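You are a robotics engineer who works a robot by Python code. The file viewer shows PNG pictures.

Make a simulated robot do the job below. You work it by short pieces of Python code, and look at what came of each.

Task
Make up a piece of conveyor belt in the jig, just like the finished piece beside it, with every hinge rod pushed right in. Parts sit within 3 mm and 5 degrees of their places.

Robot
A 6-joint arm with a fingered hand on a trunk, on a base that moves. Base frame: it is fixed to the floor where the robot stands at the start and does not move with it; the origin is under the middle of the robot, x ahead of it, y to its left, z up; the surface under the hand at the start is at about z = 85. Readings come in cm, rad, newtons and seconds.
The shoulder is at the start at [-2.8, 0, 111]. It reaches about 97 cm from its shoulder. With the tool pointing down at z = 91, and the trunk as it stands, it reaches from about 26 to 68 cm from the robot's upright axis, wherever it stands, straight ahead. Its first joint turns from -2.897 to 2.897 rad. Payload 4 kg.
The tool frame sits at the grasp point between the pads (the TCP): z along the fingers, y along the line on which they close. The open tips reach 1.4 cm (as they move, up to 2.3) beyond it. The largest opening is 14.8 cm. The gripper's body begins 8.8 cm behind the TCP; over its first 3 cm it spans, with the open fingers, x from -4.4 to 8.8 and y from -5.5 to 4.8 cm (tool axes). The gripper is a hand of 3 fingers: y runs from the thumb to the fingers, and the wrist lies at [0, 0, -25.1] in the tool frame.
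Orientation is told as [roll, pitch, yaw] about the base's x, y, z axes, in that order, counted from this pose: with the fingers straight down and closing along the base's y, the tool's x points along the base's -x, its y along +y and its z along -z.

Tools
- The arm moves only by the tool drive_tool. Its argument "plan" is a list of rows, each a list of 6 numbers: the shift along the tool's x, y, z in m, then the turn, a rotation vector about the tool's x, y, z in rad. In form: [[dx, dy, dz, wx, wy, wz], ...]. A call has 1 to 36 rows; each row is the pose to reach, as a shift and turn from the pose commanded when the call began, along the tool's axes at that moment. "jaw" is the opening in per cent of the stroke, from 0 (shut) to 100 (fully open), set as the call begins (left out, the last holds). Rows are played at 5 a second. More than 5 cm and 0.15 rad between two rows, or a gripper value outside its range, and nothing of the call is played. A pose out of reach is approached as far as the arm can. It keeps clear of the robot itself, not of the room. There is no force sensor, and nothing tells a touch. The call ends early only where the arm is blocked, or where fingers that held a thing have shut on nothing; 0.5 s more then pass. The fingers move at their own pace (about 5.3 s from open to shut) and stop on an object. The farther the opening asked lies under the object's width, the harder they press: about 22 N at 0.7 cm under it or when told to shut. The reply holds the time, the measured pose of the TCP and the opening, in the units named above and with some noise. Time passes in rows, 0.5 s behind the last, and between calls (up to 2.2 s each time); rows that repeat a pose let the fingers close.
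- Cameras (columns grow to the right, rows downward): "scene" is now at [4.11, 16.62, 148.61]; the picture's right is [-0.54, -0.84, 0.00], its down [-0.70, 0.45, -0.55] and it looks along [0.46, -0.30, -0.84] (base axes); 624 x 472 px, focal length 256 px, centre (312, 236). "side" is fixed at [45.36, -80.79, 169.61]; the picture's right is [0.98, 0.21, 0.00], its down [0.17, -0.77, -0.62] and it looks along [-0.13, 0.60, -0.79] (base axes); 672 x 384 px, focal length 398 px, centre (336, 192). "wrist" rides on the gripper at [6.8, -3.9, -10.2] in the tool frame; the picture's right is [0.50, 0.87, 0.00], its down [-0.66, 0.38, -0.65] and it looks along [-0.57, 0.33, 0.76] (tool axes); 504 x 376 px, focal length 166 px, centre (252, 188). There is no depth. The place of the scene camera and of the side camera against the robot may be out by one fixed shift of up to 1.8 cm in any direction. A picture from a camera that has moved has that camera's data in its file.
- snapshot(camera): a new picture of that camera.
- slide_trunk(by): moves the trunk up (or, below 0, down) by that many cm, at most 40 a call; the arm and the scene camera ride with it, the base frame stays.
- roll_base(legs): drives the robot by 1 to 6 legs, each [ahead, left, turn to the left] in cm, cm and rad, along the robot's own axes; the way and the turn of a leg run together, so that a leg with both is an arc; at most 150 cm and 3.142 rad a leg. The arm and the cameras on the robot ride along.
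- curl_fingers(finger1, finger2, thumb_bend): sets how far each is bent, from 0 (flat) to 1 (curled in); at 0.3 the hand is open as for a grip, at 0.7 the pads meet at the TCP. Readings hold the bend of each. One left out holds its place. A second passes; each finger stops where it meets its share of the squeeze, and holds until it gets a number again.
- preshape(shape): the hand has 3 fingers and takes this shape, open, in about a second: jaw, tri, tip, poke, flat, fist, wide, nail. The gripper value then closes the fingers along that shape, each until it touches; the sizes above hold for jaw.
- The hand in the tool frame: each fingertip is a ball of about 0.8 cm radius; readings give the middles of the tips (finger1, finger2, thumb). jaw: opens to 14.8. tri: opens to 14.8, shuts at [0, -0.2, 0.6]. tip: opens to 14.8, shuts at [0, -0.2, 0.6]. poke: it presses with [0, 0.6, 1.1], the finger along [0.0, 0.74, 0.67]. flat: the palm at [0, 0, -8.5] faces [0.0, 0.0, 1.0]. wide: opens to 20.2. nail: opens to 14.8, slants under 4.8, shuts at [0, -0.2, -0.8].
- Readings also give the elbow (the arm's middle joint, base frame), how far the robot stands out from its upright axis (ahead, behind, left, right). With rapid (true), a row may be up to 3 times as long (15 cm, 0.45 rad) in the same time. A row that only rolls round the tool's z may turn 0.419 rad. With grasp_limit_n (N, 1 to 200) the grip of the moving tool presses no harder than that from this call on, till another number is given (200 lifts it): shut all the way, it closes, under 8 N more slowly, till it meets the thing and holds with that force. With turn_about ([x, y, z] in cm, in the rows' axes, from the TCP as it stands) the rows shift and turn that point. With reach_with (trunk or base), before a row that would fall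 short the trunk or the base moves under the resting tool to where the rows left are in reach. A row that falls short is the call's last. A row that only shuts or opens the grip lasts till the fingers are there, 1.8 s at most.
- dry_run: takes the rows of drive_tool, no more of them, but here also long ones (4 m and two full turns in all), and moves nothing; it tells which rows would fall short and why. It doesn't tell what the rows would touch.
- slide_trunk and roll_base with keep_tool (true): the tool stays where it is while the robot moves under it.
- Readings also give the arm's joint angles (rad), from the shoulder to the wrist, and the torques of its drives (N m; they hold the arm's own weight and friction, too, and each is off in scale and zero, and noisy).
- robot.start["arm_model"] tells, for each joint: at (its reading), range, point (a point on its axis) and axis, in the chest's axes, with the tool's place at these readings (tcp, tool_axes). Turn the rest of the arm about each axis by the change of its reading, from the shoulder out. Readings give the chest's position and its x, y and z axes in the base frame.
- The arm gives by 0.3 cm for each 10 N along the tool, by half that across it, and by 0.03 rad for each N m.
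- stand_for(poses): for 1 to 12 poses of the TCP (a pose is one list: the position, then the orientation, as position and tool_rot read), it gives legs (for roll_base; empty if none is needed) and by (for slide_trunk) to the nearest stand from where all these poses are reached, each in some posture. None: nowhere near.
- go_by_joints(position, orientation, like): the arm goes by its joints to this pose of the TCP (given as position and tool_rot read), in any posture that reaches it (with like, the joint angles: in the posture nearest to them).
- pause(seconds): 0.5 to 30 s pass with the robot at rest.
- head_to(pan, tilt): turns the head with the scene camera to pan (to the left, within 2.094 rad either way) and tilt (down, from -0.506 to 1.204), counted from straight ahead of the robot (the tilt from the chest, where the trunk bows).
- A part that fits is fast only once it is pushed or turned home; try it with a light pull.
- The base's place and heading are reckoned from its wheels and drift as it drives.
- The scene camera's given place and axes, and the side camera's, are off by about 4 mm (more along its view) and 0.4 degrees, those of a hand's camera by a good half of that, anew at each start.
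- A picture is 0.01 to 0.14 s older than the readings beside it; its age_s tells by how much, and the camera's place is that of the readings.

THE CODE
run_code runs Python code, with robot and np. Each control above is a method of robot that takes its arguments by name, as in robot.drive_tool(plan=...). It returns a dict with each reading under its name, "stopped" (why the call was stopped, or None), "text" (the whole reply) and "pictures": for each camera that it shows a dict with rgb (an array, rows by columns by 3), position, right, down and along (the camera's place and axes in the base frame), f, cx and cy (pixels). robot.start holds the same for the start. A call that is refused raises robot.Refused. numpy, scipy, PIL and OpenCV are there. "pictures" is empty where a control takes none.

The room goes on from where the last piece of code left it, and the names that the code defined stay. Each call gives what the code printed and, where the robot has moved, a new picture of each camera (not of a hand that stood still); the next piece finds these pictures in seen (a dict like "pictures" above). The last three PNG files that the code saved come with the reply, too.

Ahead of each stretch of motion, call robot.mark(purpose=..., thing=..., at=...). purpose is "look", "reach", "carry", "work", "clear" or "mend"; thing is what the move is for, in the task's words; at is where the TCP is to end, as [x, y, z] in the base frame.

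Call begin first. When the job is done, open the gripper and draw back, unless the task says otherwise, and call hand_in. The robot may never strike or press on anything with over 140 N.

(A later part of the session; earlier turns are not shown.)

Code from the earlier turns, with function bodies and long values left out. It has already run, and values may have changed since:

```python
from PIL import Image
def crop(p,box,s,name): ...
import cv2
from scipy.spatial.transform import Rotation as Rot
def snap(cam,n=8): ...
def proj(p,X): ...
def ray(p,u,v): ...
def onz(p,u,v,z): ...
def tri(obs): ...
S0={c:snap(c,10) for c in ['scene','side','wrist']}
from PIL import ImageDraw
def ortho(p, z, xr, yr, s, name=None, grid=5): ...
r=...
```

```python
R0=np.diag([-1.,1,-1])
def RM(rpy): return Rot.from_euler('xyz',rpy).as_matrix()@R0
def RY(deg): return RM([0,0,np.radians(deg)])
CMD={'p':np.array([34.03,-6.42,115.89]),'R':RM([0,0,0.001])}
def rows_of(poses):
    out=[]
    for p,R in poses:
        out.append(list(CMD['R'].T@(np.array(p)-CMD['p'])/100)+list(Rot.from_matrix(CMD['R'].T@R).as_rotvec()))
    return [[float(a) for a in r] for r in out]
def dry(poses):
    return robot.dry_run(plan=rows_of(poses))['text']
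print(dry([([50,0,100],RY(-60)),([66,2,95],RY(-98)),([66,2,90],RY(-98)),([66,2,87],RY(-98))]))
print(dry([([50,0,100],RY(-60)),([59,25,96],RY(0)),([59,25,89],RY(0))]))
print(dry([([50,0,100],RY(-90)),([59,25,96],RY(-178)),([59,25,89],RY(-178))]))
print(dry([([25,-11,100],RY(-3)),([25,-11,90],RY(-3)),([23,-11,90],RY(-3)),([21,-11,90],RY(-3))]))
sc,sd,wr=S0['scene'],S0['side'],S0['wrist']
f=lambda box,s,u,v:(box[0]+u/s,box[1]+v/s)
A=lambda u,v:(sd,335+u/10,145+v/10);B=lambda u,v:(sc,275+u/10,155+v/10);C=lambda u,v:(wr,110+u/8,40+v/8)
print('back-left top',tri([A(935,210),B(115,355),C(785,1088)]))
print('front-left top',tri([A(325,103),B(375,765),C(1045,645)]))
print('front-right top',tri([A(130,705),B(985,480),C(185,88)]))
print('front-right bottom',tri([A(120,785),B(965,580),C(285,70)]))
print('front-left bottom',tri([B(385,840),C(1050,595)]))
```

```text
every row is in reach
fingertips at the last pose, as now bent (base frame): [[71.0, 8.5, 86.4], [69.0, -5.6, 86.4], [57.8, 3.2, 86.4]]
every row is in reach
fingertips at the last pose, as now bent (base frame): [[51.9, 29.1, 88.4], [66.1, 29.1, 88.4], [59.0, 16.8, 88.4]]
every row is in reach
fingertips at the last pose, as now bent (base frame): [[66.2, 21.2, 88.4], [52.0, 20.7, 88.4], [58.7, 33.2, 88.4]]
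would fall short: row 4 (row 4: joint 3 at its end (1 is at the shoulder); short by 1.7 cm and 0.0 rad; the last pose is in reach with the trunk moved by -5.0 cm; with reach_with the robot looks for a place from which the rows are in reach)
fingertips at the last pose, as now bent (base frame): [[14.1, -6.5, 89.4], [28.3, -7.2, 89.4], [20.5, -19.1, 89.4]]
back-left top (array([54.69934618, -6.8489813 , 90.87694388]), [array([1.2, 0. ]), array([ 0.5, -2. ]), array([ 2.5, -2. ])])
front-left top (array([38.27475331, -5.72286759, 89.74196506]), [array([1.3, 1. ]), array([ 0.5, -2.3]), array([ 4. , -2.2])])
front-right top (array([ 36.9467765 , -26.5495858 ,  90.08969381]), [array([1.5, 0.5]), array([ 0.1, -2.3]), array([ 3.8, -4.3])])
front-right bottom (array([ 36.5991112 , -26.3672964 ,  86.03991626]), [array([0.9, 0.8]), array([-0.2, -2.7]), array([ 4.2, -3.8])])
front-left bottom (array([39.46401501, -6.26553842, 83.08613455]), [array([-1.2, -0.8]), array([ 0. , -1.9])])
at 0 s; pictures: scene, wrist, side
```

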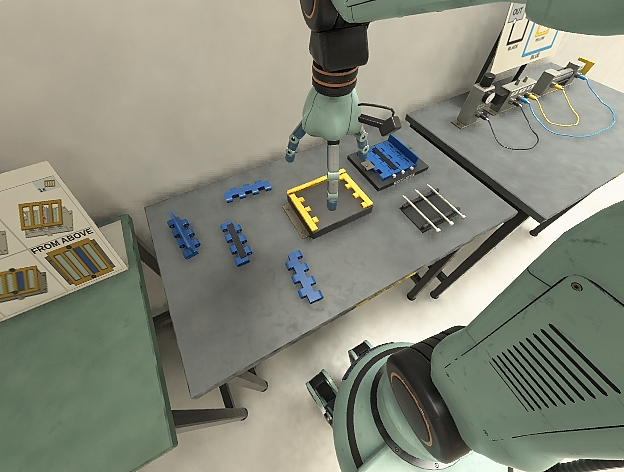

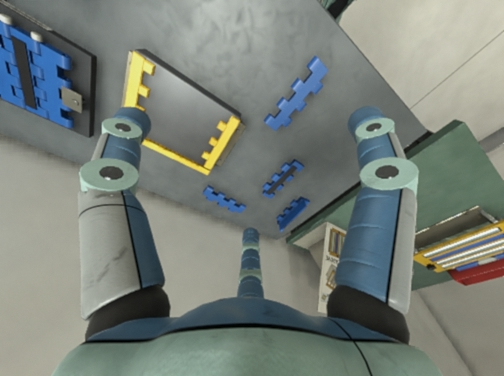

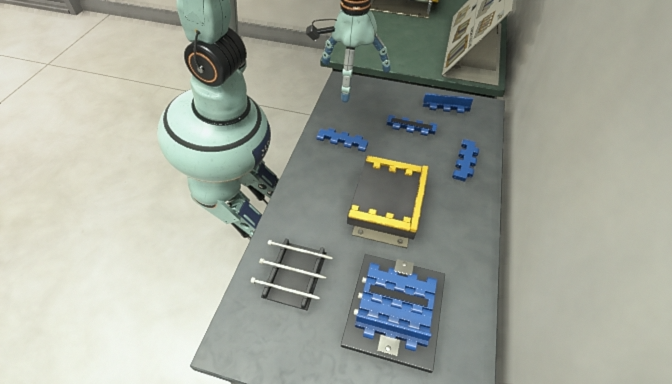

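```python
from scipy.spatial.transform import Slerp
from scipy.ndimage import gaussian_filter1d
LOG=[]; VIEWS=[]
def path(wps,v=4.0,w=0.14,smooth=0.8):
    """wps: list of (p,R[,v]); v cm per row, w rad per row. Corners are rounded, ends eased."""
    ps=[CMD['p']]+[np.array(a[0],float) for a in wps]; Rs=[CMD['R']]+[a[1] for a in wps]
    T=[0]
    for i,a in enumerate(wps):
        vv=a[2] if len(a)>2 else v
        T.append(T[-1]+max(np.linalg.norm(ps[i+1]-ps[i])/vv,Rot.from_matrix(Rs[i].T@Rs[i+1]).magnitude()/w,1e-3))
    T=np.array(T); pad=1.5*smooth
    tt=np.arange(-5,T[-1]+5,0.02); tc=np.clip(tt,0,T[-1])
    Pp=np.stack([np.interp(tc,T,[p[k] for p in ps]) for k in range(3)],1)
    Q=Slerp(T,Rot.from_matrix(Rs))(tc).as_quat()
    for i in range(1,len(Q)):
        if Q[i]@Q[i-1]<0:Q[i]*=-1
    if smooth>0:
        Pp=gaussian_filter1d(Pp,smooth/0.02,axis=0,mode='nearest');Q=gaussian_filter1d(Q,smooth/0.02,axis=0,mode='nearest')
    n=int(np.ceil(T[-1]+2*pad)); ts=np.linspace(-pad,T[-1]+pad,n+1)[1:]
    out=[]
    for t in ts[:-1]:
        i=int(round((t+5)/0.02)); out.append((Pp[i],Rot.from_quat(Q[i]).as_matrix()))
    out.append((ps[-1],Rs[-1])); return out
def play(poses,show=True,**kw):
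    r=robot.drive_tool(plan=rows_of(poses),**kw); LOG.append(r)
    if r['stopped'] is None: CMD['p']=np.array(poses[-1][0],float);CMD['R']=poses[-1][1]
    else: print('STOPPED',r['text'])
    if show: print('n',len(poses),'cmd',CMD['p'].round(2),'|',{k:r[k] for k in ['time','position','tool_rot','opening','bend','fingertips','joint angles','joint torques','chest position']})
    return r
def go(wps,v=4.0,w=0.14,smooth=0.8,hold=0,**kw):
    ps=path(wps,v,w,smooth); return play(ps+[ps[-1]]*hold,**kw)
def view(tag,cams=('wrist','scene','side'),n=6):
    V={c:snap(c,n) for c in cams}; V['tag']=tag; V['cmd']=(CMD['p'].copy(),CMD['R'].copy()); V['r']={k:v for k,v in LOG[-1].items() if k!='pictures'}
    VIEWS.append(V); return V
S0['tag']='start';S0['cmd']=(CMD['p'].copy(),CMD['R'].copy());S0['r']={k:v for k,v in robot.start.items() if k!='pictures'};VIEWS.append(S0)
robot.mark(purpose='reach',thing='first plain belt module',at=[30.5,2.2,87.5])
r=go([([30.7,2.0,97],RY(-7))],v=3.0,jaw=65)
print(r['text'])
V=view('aboveM1'); crop(V['wrist'],(0,0,504,376),3,'a.png')
print({k:v for k,v in V['wrist'].items() if k!='rgb'},{k:v for k,v in r['pictures'].get('wrist',{}).items() if k!='rgb'})
```

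```text
n 10 cmd [30.7  2.  97. ] | {'time': 2.4, 'position': [30.65, 2.07, 96.95], 'tool_rot': [0.0, 0.003, -0.121], 'opening': 9.55, 'bend': [0.44, 0.44, 0.45], 'fingertips': [[4.84, 2.81, 0.57], [-4.79, 2.8, 0.6], [0.0, -5.59, 0.57]], 'joint angles': [-0.065, 0.017, 0.0, 2.335, -0.016, 0.648, -1.374], 'joint torques': [0.82, -10.13, -0.24, -5.25, 0.11, 0.02, -0.03], 'chest position': [-5.71, 0.06, 111.47]}
time: 2.4
position: [30.65, 2.07, 96.95]
tool_rot: [0.0, 0.003, -0.121]
opening: 9.55
shape: jaw
bend: [0.44, 0.44, 0.45]
fingertips: [[4.84, 2.81, 0.57], [-4.79, 2.8, 0.6], [0.0, -5.59, 0.57]]
joint angles: [-0.065, 0.017, 0.0, 2.335, -0.016, 0.648, -1.374]
joint torques: [0.82, -10.13, -0.24, -5.25, 0.11, 0.02, -0.03]
elbow: [6.97, -0.03, 147.0]
joints allow a turn about the tool's z of: [4.363, -1.571]
trunk travel left (down, up): [-26.1, 5.6]
robot x, y, heading: [-0.01, 0.02, -0.001]
stands out: [38.4, 28.7, 35.3, 26.0]
chest position: [-5.71, 0.06, 111.47]
chest axes: [[0.9894, 0.0, -0.1454], [0.0, 1.0, 0.0], [0.1454, 0.0, 0.9894]]
head pan, tilt: [-0.572, 0.991]
{'position': array([ 23.4 ,  -0.96, 107.24]), 'right': array([-3.922e-01,  9.199e-01,  3.000e-04]), 'down': array([0.6988, 0.2977, 0.6505]), 'along': array([ 0.5983,  0.2554, -0.7595]), 'f': 166.4, 'cx': 252.0, 'cy': 188.0, 'age_s': 0.026} {}
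at 2 s; pictures: scene, wrist, side, a.png
```

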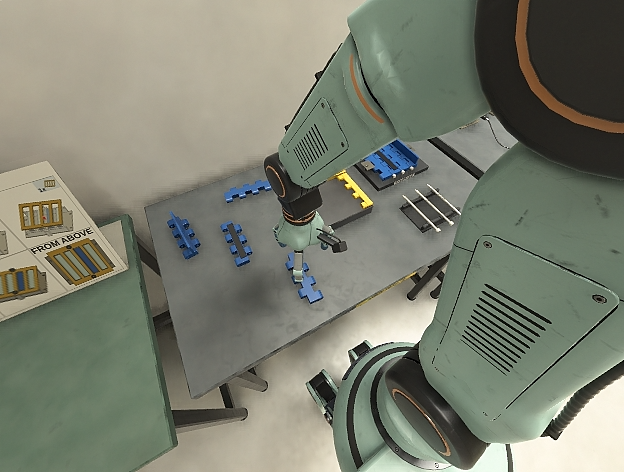

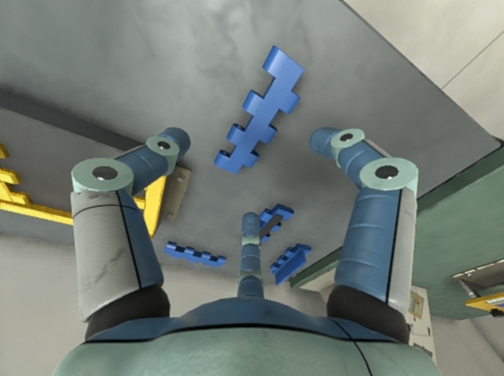

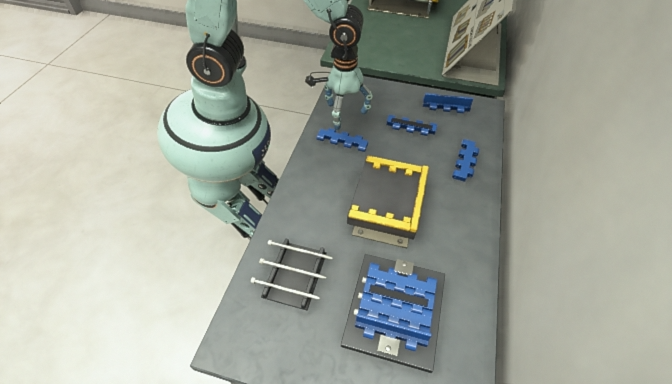

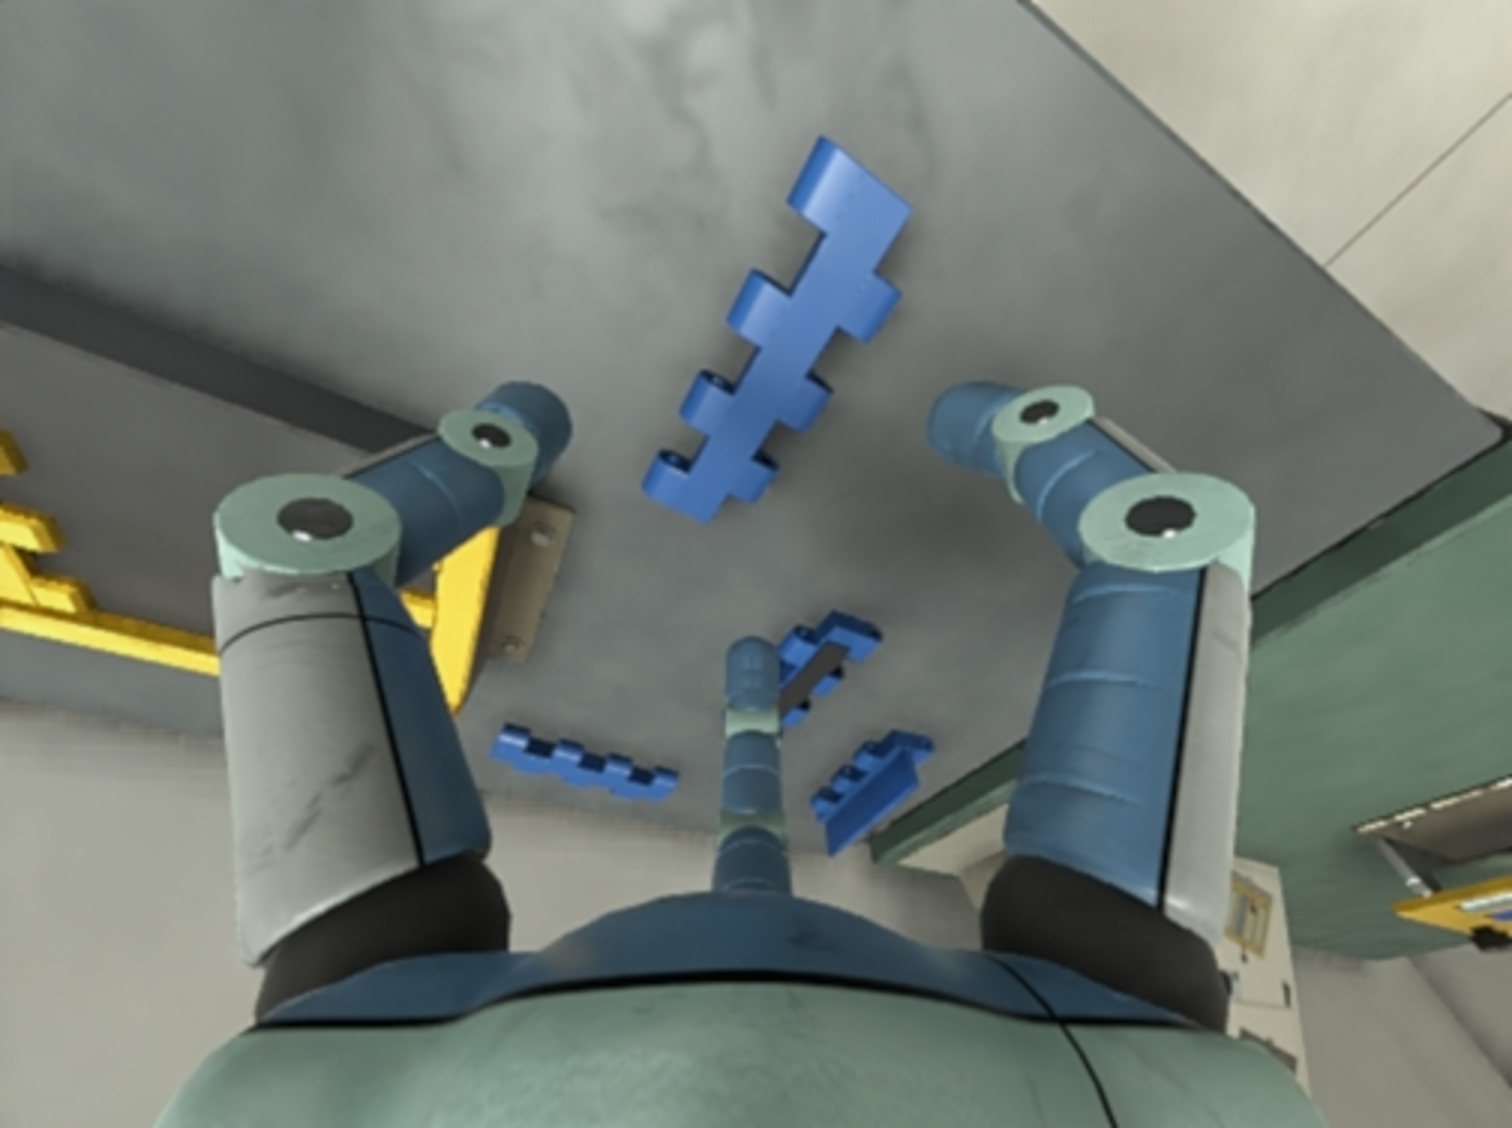

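```python
def toolcam(V):
    p=V['wrist'];R=RM(V['r']['tool_rot']);t=np.array(V['r']['position'])
    q=dict(p);q['position']=R.T@(p['position']-t)
    for k in ['right','down','along']:q[k]=R.T@p[k]
    return q
for V in VIEWS:
    q=toolcam(V);print(q['position'],q['right'],q['along'])
def onplane(p,u,v,n,d):
    r=ray(p,u,v);n=np.array(n,float);return p['position']+r*(d-n@p['position'])/(n@r)
q=toolcam(VIEWS[1])
for nm,(u,v),d in [('big',(315,518),1.05),('small',(490,434),0.9),('tip',(524,422),0)]:
    print(nm,onplane(q,u/3,v/3,[1,0,0],d))
q=toolcam(VIEWS[0])
for nm,(u,v),d in [('big',(446,691),1.05),('small',(492,510),0.9)]:
    print(nm,onplane(q,u/4,v/4,[1,0,0],d))
print(proj(toolcam(VIEWS[1]),VIEWS[1]['r']['fingertips'])*3)
from scipy.ndimage import map_coordinates,gaussian_filter
def edgepts(p,a,b,n=25,w=5):
    g=gaussian_filter(p['rgb'].astype(float).mean(2),0.6);a=np.array(a,float);b=np.array(b,float)
    t=(b-a)/np.linalg.norm(b-a);nn=np.array([-t[1],t[0]]);s=np.arange(-w,w,0.05);out=[]
    for k in np.linspace(0,1,n):
        c=a+(b-a)*k
        pr=np.mean([map_coordinates(g,[(c[1]+s*nn[1]+j*t[1])-.5,(c[0]+s*nn[0]+j*t[0])-.5],order=3,mode='nearest') for j in (-1,0,1)],0)
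        out.append(s[np.argmax(np.abs(np.gradient(pr)))])
    return np.round(out,2)
print(edgepts(VIEWS[1]['wrist'],(344,3),(490,133),15))
print(edgepts(S0['scene'],(196,396),(420,268),15))
print(edgepts(S0['side'],(193,363),(250,243),10))
crop(VIEWS[1]['wrist'],(190,30,330,190),8,'a.png')
crop(VIEWS[1]['side'],(300,60,400,160),10,'b.png')
crop(S0['scene'],(160,175,335,315),7,'c.png')
```

```text
[  6.85767284  -3.89638713 -10.1129714 ] [ 0.49876765  0.86669864 -0.00106547] [-0.56659708  0.32692245  0.75634043]
[  6.86209429  -3.88295686 -10.26945996] [0.50036754 0.8658336  0.00120111] [-0.5653734   0.3257504   0.75780729]
big [ 1.05       -6.79302857 -5.25588824]
small [ 0.9        -5.9977456  -1.91006391]
tip [ 0.         -5.95601765  0.31318688]
big [ 1.05       -6.64740891 -4.99669455]
small [ 0.9        -7.91341486 -1.81978757]
[[963.51729905 425.37874723]
 [755.09137846 654.67312755]
 [544.05627657 424.65133809]]
[-1.8  -1.6  -1.5  -1.25 -1.   -0.85 -0.6  -0.4  -0.2  -0.05  0.15  0.4
  0.55  0.75  0.9 ]
[-0.6   3.05 -0.6   3.35 -0.6  -0.55 -0.6  -0.5  -0.55 -0.5  -0.4   2.7
  2.55 -0.55 -0.6 ]
[-1.75 -1.85 -1.6  -1.65 -1.45 -1.45 -1.3  -1.25 -1.25 -1.15]
at 2 s; pictures: a.png, b.png, c.png
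```

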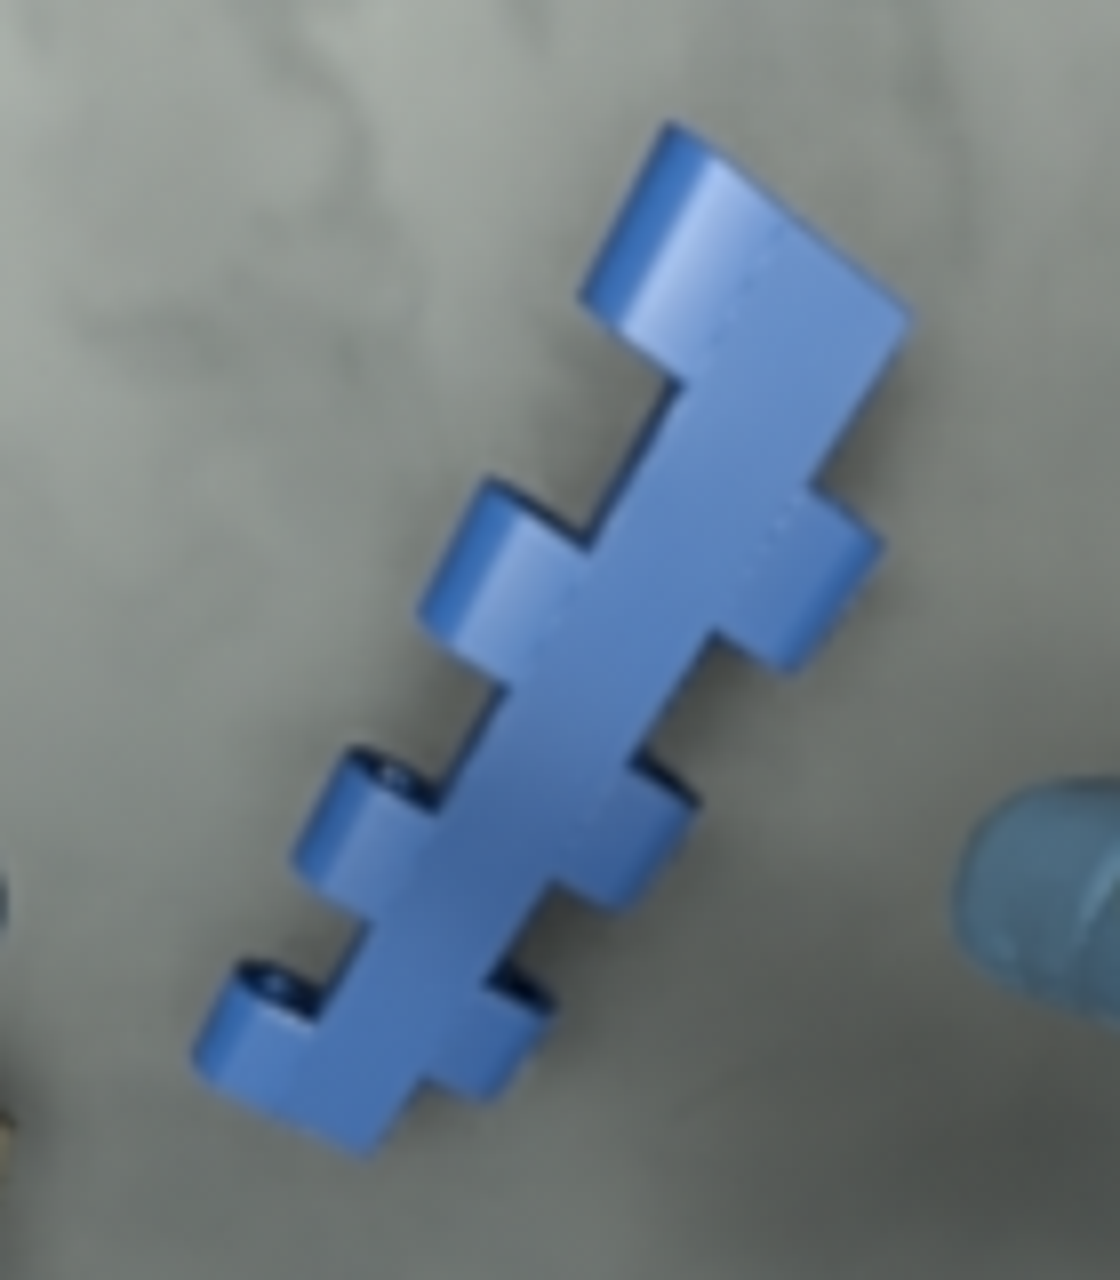

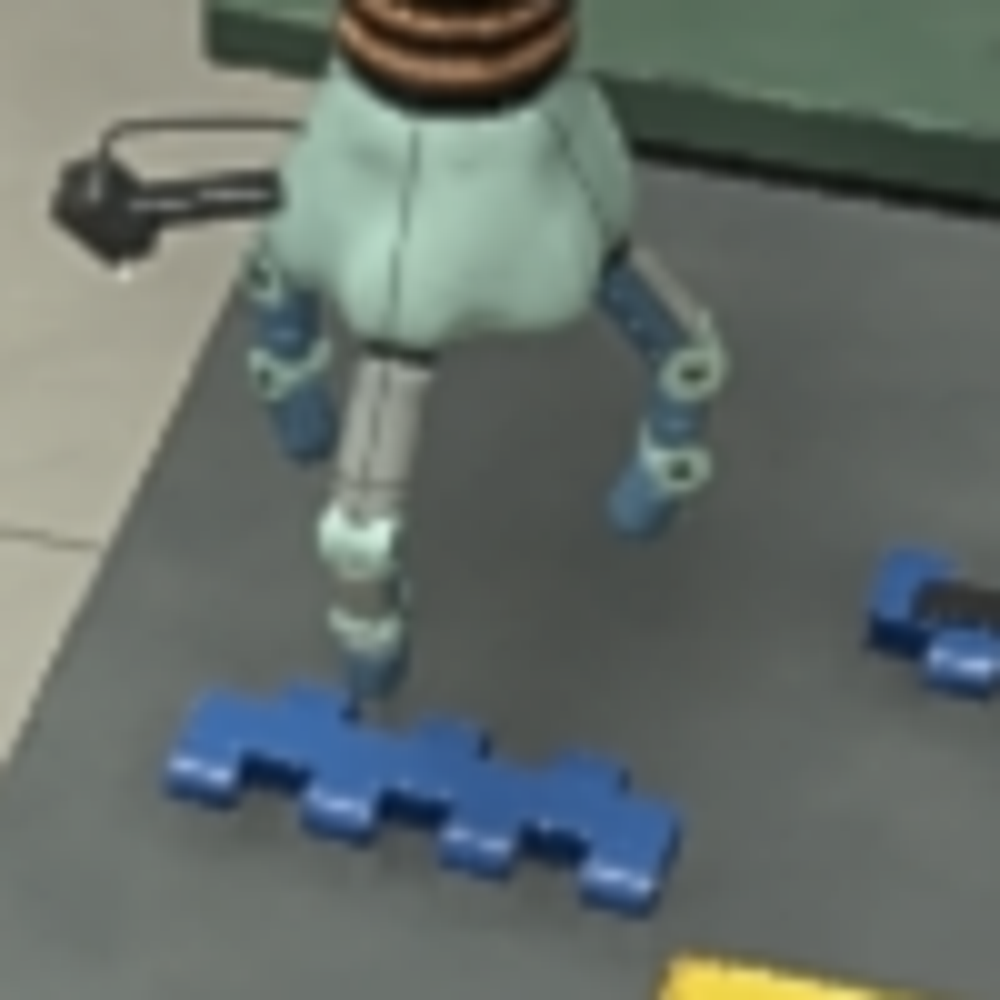

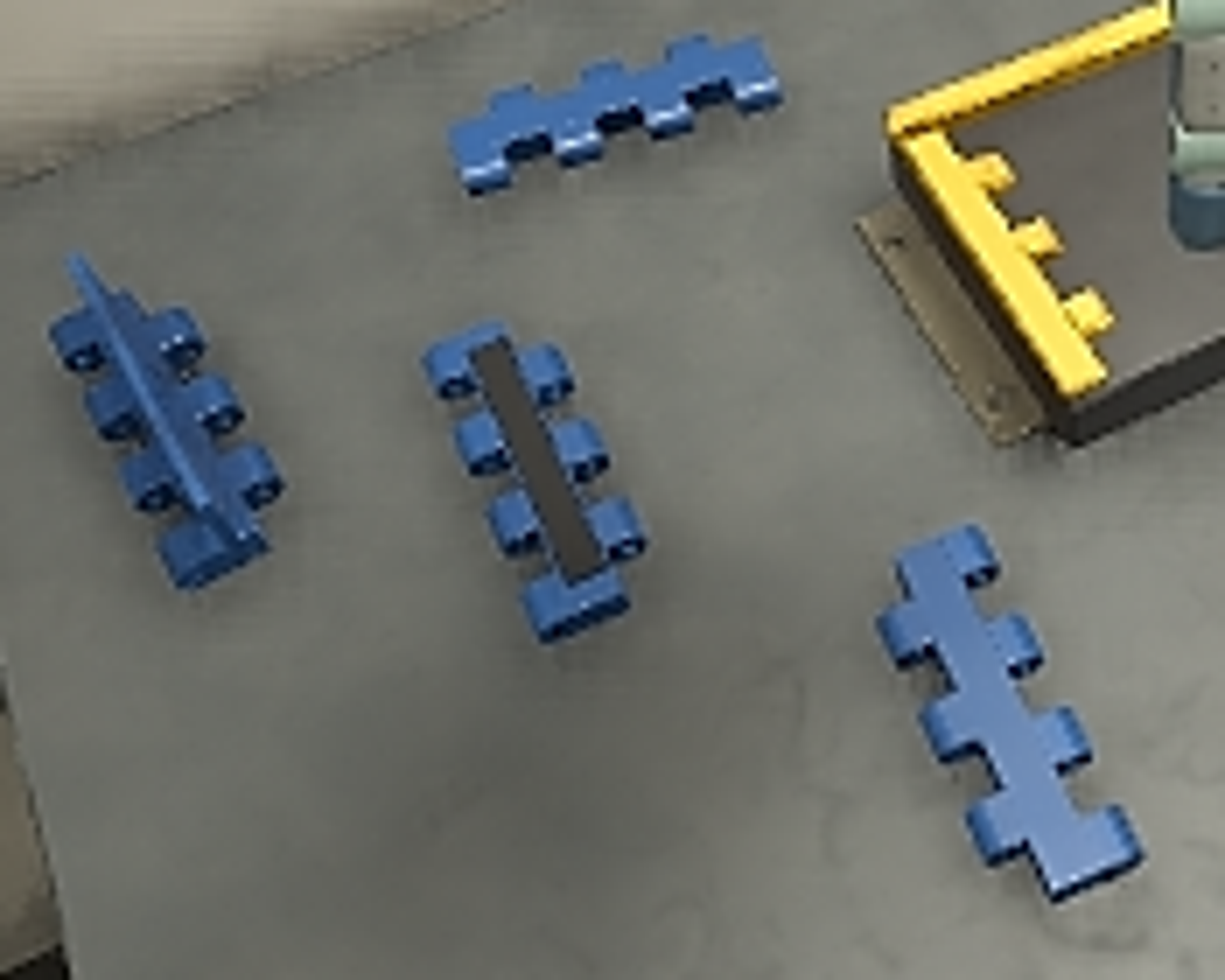

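```python
from scipy.optimize import least_squares
from scipy.spatial import ConvexHull
from scipy.sparse import lil_matrix
PR={};SG={};P0={}
def par(n,v,s): PR[n]=float(v);P0[n]=float(v);SG[n]=s
for n,v,s in [('P',3.7,.3),('T',1.6,.3),('K',2.2,.2),('W',1.9,.3),('b',1.0,.3),('fh',3.5,1),('ft',.3,.2),('zt',85,.7),
  ('jxf',-7.9,.7),('jxb',9.2,.7),('jhy',10.35,.5),('jyi',8.45,.4),('jyt',6.8,.4),('jtw',1.6,.3),('jhr',.8,.4),('jht',.7,.4),('jhb',1.2,.5),('jxs',7.7,.4),('jxr',-7.6,.5)]:par(n,v,s)
for c,sp,sr in [('wrist',.25,.005),('scene',1.2,.008),('side',1.2,.008)]:
    for k in 'xyz':par(c+'_t'+k,0,sp);par(c+'_r'+k,0,sr)
def pose(n,x,y,yaw,z=None,tilt=False,s=2):
    par(n+'_x',x,s);par(n+'_y',y,s);par(n+'_a',yaw,10)
    for k in ['_z','_r','_p']:PR.pop(n+k,None)
    if z is not None:par(n+'_z',z,1)
    if tilt:par(n+'_r',0,10);par(n+'_p',0,10)
def getpose(q,n):
    z=q[n+'_z'] if n+'_z' in q else (q['J_z'] if n.startswith('in') else q['zt'])
    return np.array([q[n+'_x'],q[n+'_y'],z]),Rot.from_euler('xyz',[q.get(n+'_r',0),q.get(n+'_p',0),q[n+'_a']],degrees=True).as_matrix()
def boxv(x0,x1,y0,y1,z0,z1):return np.array([[x,y,z] for x in(x0,x1) for y in(y0,y1) for z in(z0,z1)])
def boxe(x0,x1,y0,y1,z0,z1,n=(8,8,1),skip=()):
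    E=[]
    for i,y in enumerate((y0,y1)):
        for z in(z0,z1):
            if 'y%d'%i not in skip:E.append(([x0,y,z],[x1,y,z],n[0]))
    for x in(x0,x1):
        for z in(z0,z1):E.append(([x,y0,z],[x,y1,z],n[1]))
        for i,y in enumerate((y0,y1)):
            if n[2] and 'y%d'%i not in skip:E.append(([x,y,z0],[x,y,z1],n[2]))
    return E
def m_mod(q,c,flight=False,solids=False):
    P,T,K,W,b=[q[k] for k in 'PTKWb'];L=3*K+W/2;r=T/2;E=[];S=[boxv(-L,L,-b,b,0,T)]
    for k in range(-3,4):
        s=1 if k%2 else -1; x0,x1=k*K-W/2,k*K+W/2; yc=s*P/2
        d=np.array([(c[1]-yc)*s,c[2]-r]);ph=np.arctan2(d[1],d[0]);a=np.clip(ph-np.arccos(r/np.linalg.norm(d)),-np.pi/2,np.pi/2)
        y,z=yc+s*r*np.cos(a),r+r*np.sin(a);E.append(([x0,y,z],[x1,y,z],3))
        for x in(x0,x1):
            for z in(0,T):E.append(([x,(-s*b if abs(x)>L-.01 else s*b),z],[x,yc,z],4 if (k,x) in((-3,x0),(3,x1)) else 1))
            for a in np.radians([-67.5,-22.5,22.5,67.5]):
                m=np.array([x,yc+s*r*np.cos(a),r+r*np.sin(a)]);t=np.array([0,-s*np.sin(a),np.cos(a)])*r*.41;E.append((m-t,m+t,1))
        g0,g1=max(-L,k*K-K+W/2),min(L,k*K+K-W/2)
        for z in(0,T):E.append(([g0,-s*b,z],[g1,-s*b,z],3))
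        if solids:S.append(np.array([[x,yc+s*r*np.cos(a),r+r*np.sin(a)] for x in(x0,x1) for a in np.linspace(-np.pi/2,np.pi/2,9)]+[[x,0,z] for x in(x0,x1) for z in(0,T)]))
    for x in(-L,L):E.append(([x,-b,0],[x,-b,T],2))
    if flight:
        B=(-L,L,-q['ft'],q['ft'],T,T+q['fh']);S.append(boxv(*B));E+=[e for e in boxe(*B,n=(10,1,3)) if e[1][2]>T+.1]
    return (E,S) if solids else E
def m_fl(q,c,solids=False):return m_mod(q,c,True,solids)
def m_jig(q,c,solids=False):
    hy=q['jhy'];Bs=[((q['jxf'],q['jxb'],-hy,hy,q['zt']-q['J_z'],0),(10,14,2),()),((q['jxs'],q['jxb'],-hy,hy,0,q['jhb']),(1,14,1),())]
    for s in(1,-1):Bs.append(((q['jxr'],q['jxs'],s*q['jyi'],s*hy,0,q['jhr']),(14,2,0),()))
    for k in range(-3,4):
        s=-1 if k%2 else 1;Bs.append(((k*q['K']-q['jtw']/2,k*q['K']+q['jtw']/2,s*q['jyt'],s*q['jyi'],0,q['jht']),(2,2,0),('y1',)))
    E=[]
    for i,(B,n,sk) in enumerate(Bs):
        e=boxe(*B,n=n,skip=sk)
        if i==0:e=[a for a in e if a[0][0]==a[1][0]]
        E+=e
    return (E,[boxv(*B[0]) for B in Bs]) if solids else E
def getcam(q,iv,c):
    p=VIEWS[iv][c];R=np.stack([p['right'],p['down'],p['along']],1);t=p['position']
    t=t+R@np.array([q[c+'_t'+k] for k in 'xyz']);R=R@Rot.from_rotvec([q[c+'_r'+k] for k in 'xyz']).as_matrix()
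    n=f'v{iv}{c}'
    if n+'_tx' in q:t=t+np.array([q[n+'_t'+k] for k in 'xyz']);R=R@Rot.from_rotvec([q[n+'_r'+k] for k in 'xyz']).as_matrix()
    o=dict(p);o['position']=t;o['right'],o['down'],o['along']=R.T;return o
def samples(q,cam,objs):
    X=[];Tn=[]
    for fn,n in objs:
        t,R=getpose(q,n);E=fn(q,R.T@(cam['position']-t))
        A=np.array([e[0] for e in E]);B=np.array([e[1] for e in E]);N=np.array([e[2] for e in E]);idx=np.repeat(np.arange(len(E)),N)
        fr=np.concatenate([(np.arange(k)+1)/(k+1) for k in N])[:,None]
        X.append((A[idx]+(B-A)[idx]*fr)@R.T+t);Tn.append((B-A)[idx]@R.T)
    X=np.vstack(X);Tn=np.vstack(Tn);return X,Tn/(np.linalg.norm(Tn,axis=1,keepdims=True)+1e-9)
def handballs(iv,c):
    r=VIEWS[iv]['r'];R=RM(r['tool_rot']);t=np.array(r['position']);Bl=[]
    for f in r['fingertips']:
        f=np.array(f);rr=np.hypot(f[0],f[1]);u=np.array([f[0],f[1],0])/rr;z=np.array([0,0,1.])
        ch=[(f,.95),(u*np.interp(rr,[.8,5.6,8.2],[2.2,6.2,7.9])+z*(f[2]-2.3),1.25),(u*np.interp(rr,[.8,5.6,8.2],[4.3,6.7,6.6])-z*5.1,1.45),(u*4.2-z*9.3,1.6)]
        for (a,ra),(b_,rb) in zip(ch[:-1],ch[1:]):
            for s in np.linspace(0,1,7):Bl.append((t+R@(a+(b_-a)*s),ra+(rb-ra)*s))
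    if c!='wrist':
        for z in np.arange(12,34,2):Bl.append((t+R@[0,0,-z],6))
        Bl.append((t+R@[8.5,-5,-12],3.5));Bl.append((t+R@[5.5,-3,-14],3));w=t+R@[0,0,-25]
        for s in np.linspace(0,1,15):Bl.append((w+(np.array(r['elbow'])-w)*s,6.5))
    return Bl
def visible(q,iv,c,cam,X,objs):
    C=cam['position'];D=C-X;Ln=np.linalg.norm(D,axis=1);D=D/Ln[:,None];ok=np.ones(len(X),bool)
    for fn,n in objs:
        t,R=getpose(q,n)
        for S in fn(q,R.T@(C-t),solids=True)[1]:
            eq=ConvexHull(S@R.T+t).equations;num=-(X@eq[:,:3].T+eq[:,3]+0.02);den=D@eq[:,:3].T;den=np.where(abs(den)<1e-9,1e-9,den);tt=num/den
            lo=np.maximum(np.where(den<0,tt,-1e9).max(1),0);hi=np.where(den>0,tt,1e9).min(1);ok&=~(lo<hi)
    for b_,r in handballs(iv,c):
        s=np.clip(((b_-X)*D).sum(1),0,Ln);ok&=np.linalg.norm(X+D*s[:,None]-b_,axis=1)>r
    uv=proj(cam,X);H,W=cam['rgb'].shape[:2]
    ok&=(uv[:,0]>4)&(uv[:,0]<W-4)&(uv[:,1]>4)&(uv[:,1]<(295 if c=='wrist' else H-4))&((X-C)@cam['along']>1)
    return ok
OBS={}
def match(iv,c,objs,w):
    cam=getcam(PR,iv,c);X,Tn=samples(PR,cam,objs);ok=visible(PR,iv,c,cam,X,objs)
    uv=proj(cam,X);t=proj(cam,X+Tn*.01)-uv;t/=np.linalg.norm(t,axis=1,keepdims=True)+1e-12;nn=np.stack([-t[:,1],t[:,0]],1)
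    idx=np.where(ok)[0];s=np.arange(-w-.3,w+.31,.1);g=gaussian_filter(cam['rgb'].astype(float),(.5,.5,0))
    Pt=uv[idx,None,:]+s[None,:,None]*nn[idx,None,:]-.5
    pr=np.stack([map_coordinates(g[...,k],[Pt[...,1],Pt[...,0]],order=3,mode='nearest') for k in range(3)],-1)
    G=np.linalg.norm(np.gradient(pr,axis=1),axis=2)*10;out=[]
    for j,i in enumerate(idx):
        m=np.where((G[j,1:-1]>G[j,:-2])&(G[j,1:-1]>=G[j,2:])&(G[j,1:-1]>12))[0]+1
        if not len(m):continue
        k=m[np.argmax(G[j,m]**.5*np.exp(-.5*(s[m]/(w*.7))**2))]
        d=uv[idx]-uv[i];dn=abs(d@nn[i]);crowd=((dn>.5)&(dn<2.2)&(abs(d@t[i])<3)&(abs(t[idx]@t[i])>.95)).any()
        out.append((i,*(uv[i]+s[k]*nn[i]),*nn[i],.35 if crowd else 1))
    return np.array(out).reshape(-1,6)
def resid(q,key,M):
    cam=getcam(q,*key);X,_=samples(q,cam,OBS[key]);return ((proj(cam,X[M[:,0].astype(int)])-M[:,1:3])*M[:,3:5]).sum(1)
class Spy(dict):
    def __getitem__(s,k):s.used.add(k);return dict.__getitem__(s,k)
    def get(s,k,d=None):s.used.add(k);return dict.get(s,k,d)
def fit(keys=None,free=None,ws=(4,3,2,1.5),sig=.5,verbose=True):
    keys=keys or list(OBS);used={}
    for k in keys:
        sp=Spy(PR);sp.used=set();samples(sp,getcam(sp,*k),OBS[k]);used[k]=sp.used
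    names=[n for n in PR if any(n in u for u in used.values()) and (free is None or free(n))]
    for w in ws:
        Ms={k:match(*k,OBS[k],w) for k in keys}
        for it in range(2):
            H=np.diag([1/SG[n]**2 for n in names]);g=np.array([(PR[n]-P0[n])/SG[n]**2 for n in names])
            for k in keys:
                M=Ms[k]
                if not len(M):continue
                r=resid(PR,k,M);J=np.zeros((len(r),len(names)))
                for j,n in enumerate(names):
                    if n in used[k]:q=dict(PR);q[n]+=1e-4;J[:,j]=(resid(q,k,M)-r)/1e-4
                W=M[:,5]**2/sig**2/(1+(r/(w*.35))**2);H+=J.T@(J*W[:,None]);g+=J.T@(W*r)
            dx=-np.linalg.solve(H,g)
            for n,d in zip(names,dx):PR[n]+=d
    sd=dict(zip(names,np.sqrt(np.diag(np.linalg.inv(H)))))
    if verbose:print({k:(len(Ms[k]),round(float(np.median(abs(resid(PR,k,Ms[k])))),2)) for k in keys if len(Ms[k])})
    return sd
def show(sd,f=lambda n:not n.startswith('v')):print(', '.join(f'{n}={PR[n]:.3f}({sd[n]:.3f})' for n in sd if f(n)))
def overlay(iv,c,box,s,name,objs=None):
    objs=objs or OBS[(iv,c)];cam=getcam(PR,iv,c);im=Image.fromarray(cam['rgb']).crop(box);im=im.resize((int(im.width*s),int(im.height*s)),Image.BICUBIC);d=ImageDraw.Draw(im)
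    X=[]
    for fn,n in objs:
        t,R=getpose(PR,n)
        for a,b_,k in fn(PR,R.T@(cam['position']-t)):
            a=np.array(a);b_=np.array(b_);X.append(np.linspace(a,b_,int(np.linalg.norm(b_-a)/.12)+2)@R.T+t)
    X=np.vstack(X);ok=visible(PR,iv,c,cam,X,objs)
    for u,v in (proj(cam,X[ok])-box[:2])*s:d.rectangle([u-.6,v-.6,u+.6,v+.6],fill=(255,0,0))
    im.save(name)
def addobs(iv,c,objs):
    OBS[(iv,c)]=objs
    if c!='side' and f'v{iv}{c}_tx' not in PR:
        for k in 'xyz':par(f'v{iv}{c}_t'+k,0,.04);par(f'v{iv}{c}_r'+k,0,.0012)
pose('M1',30.3,2.2,172);pose('M2',50.1,12.7,-4.5);pose('M3',66.3,1.8,81);pose('M4',59.5,24.6,2);pose('J',46.2,-16.8,-3.3,z=88.2)
for c,dw in [('scene',[.9,-1.0,0]),('side',[.9,-.5,0])]:
    p=S0[c]
    for k,a in zip('xyz',['right','down','along']):PR[c+'_t'+k]=float(np.dot(dw,p[a]))
ALL=[(m_mod,'M1'),(m_mod,'M2'),(m_mod,'M3'),(m_fl,'M4'),(m_jig,'J')]
for k in [(0,'wrist'),(1,'wrist'),(0,'scene'),(0,'side')]:addobs(*k,ALL)
import time;t0=time.time()
sd=fit(free=lambda n:'_' in n or n=='zt',ws=(6,5,4,3,3));sd=fit(ws=(3,3,2,2,1.5,1.5));show(sd);print(time.time()-t0)
overlay(0,'wrist',(110,40,340,240),6,'a.png');overlay(1,'wrist',(0,30,340,300),4,'b.png');overlay(0,'side',(305,80,490,250),7,'c.png')
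```

```text
{(0, 'wrist'): (662, 0.28), (1, 'wrist'): (467, 0.36), (0, 'scene'): (734, 0.21), (0, 'side'): (681, 0.3)}
{(0, 'wrist'): (652, 0.2), (1, 'wrist'): (456, 0.2), (0, 'scene'): (729, 0.2), (0, 'side'): (683, 0.2)}
P=3.939(0.030), T=1.406(0.020), K=2.177(0.008), W=2.049(0.013), b=1.059(0.010), fh=3.035(0.067), ft=0.232(0.047), zt=85.194(0.244), jxf=-7.915(0.036), jxb=9.141(0.047), jhy=10.453(0.036), jyi=8.475(0.033), jyt=6.841(0.033), jtw=1.789(0.031), jhr=0.631(0.041), jht=0.174(0.040), jhb=1.002(0.055), jxs=7.642(0.039), jxr=-7.597(0.087), wrist_tx=0.128(0.220), wrist_rx=0.001(0.001), wrist_ty=-0.040(0.221), wrist_ry=0.001(0.002), wrist_tz=0.087(0.222), wrist_rz=0.005(0.003), scene_tx=0.504(0.278), scene_rx=0.003(0.002), scene_ty=-0.936(0.267), scene_ry=-0.006(0.003), scene_tz=0.630(0.288), scene_rz=-0.002(0.003), side_tx=1.074(0.378), side_rx=0.004(0.002), side_ty=1.126(0.304), side_ry=-0.001(0.002), side_tz=-1.160(0.388), side_rz=-0.001(0.003), M1_x=30.362(0.223), M1_y=2.765(0.223), M1_a=172.316(0.213), M2_x=49.828(0.231), M2_y=12.894(0.239), M2_a=-4.426(0.240), M3_x=66.832(0.249), M3_y=1.785(0.249), M3_a=80.480(0.252), M4_x=60.071(0.250), M4_y=25.039(0.269), M4_a=3.084(0.250), J_x=46.032(0.233), J_y=-16.975(0.225), J_a=-3.704(0.201), J_z=89.147(0.240)
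23.685790538787842
at 2 s; pictures: a.png, b.png, c.png
```

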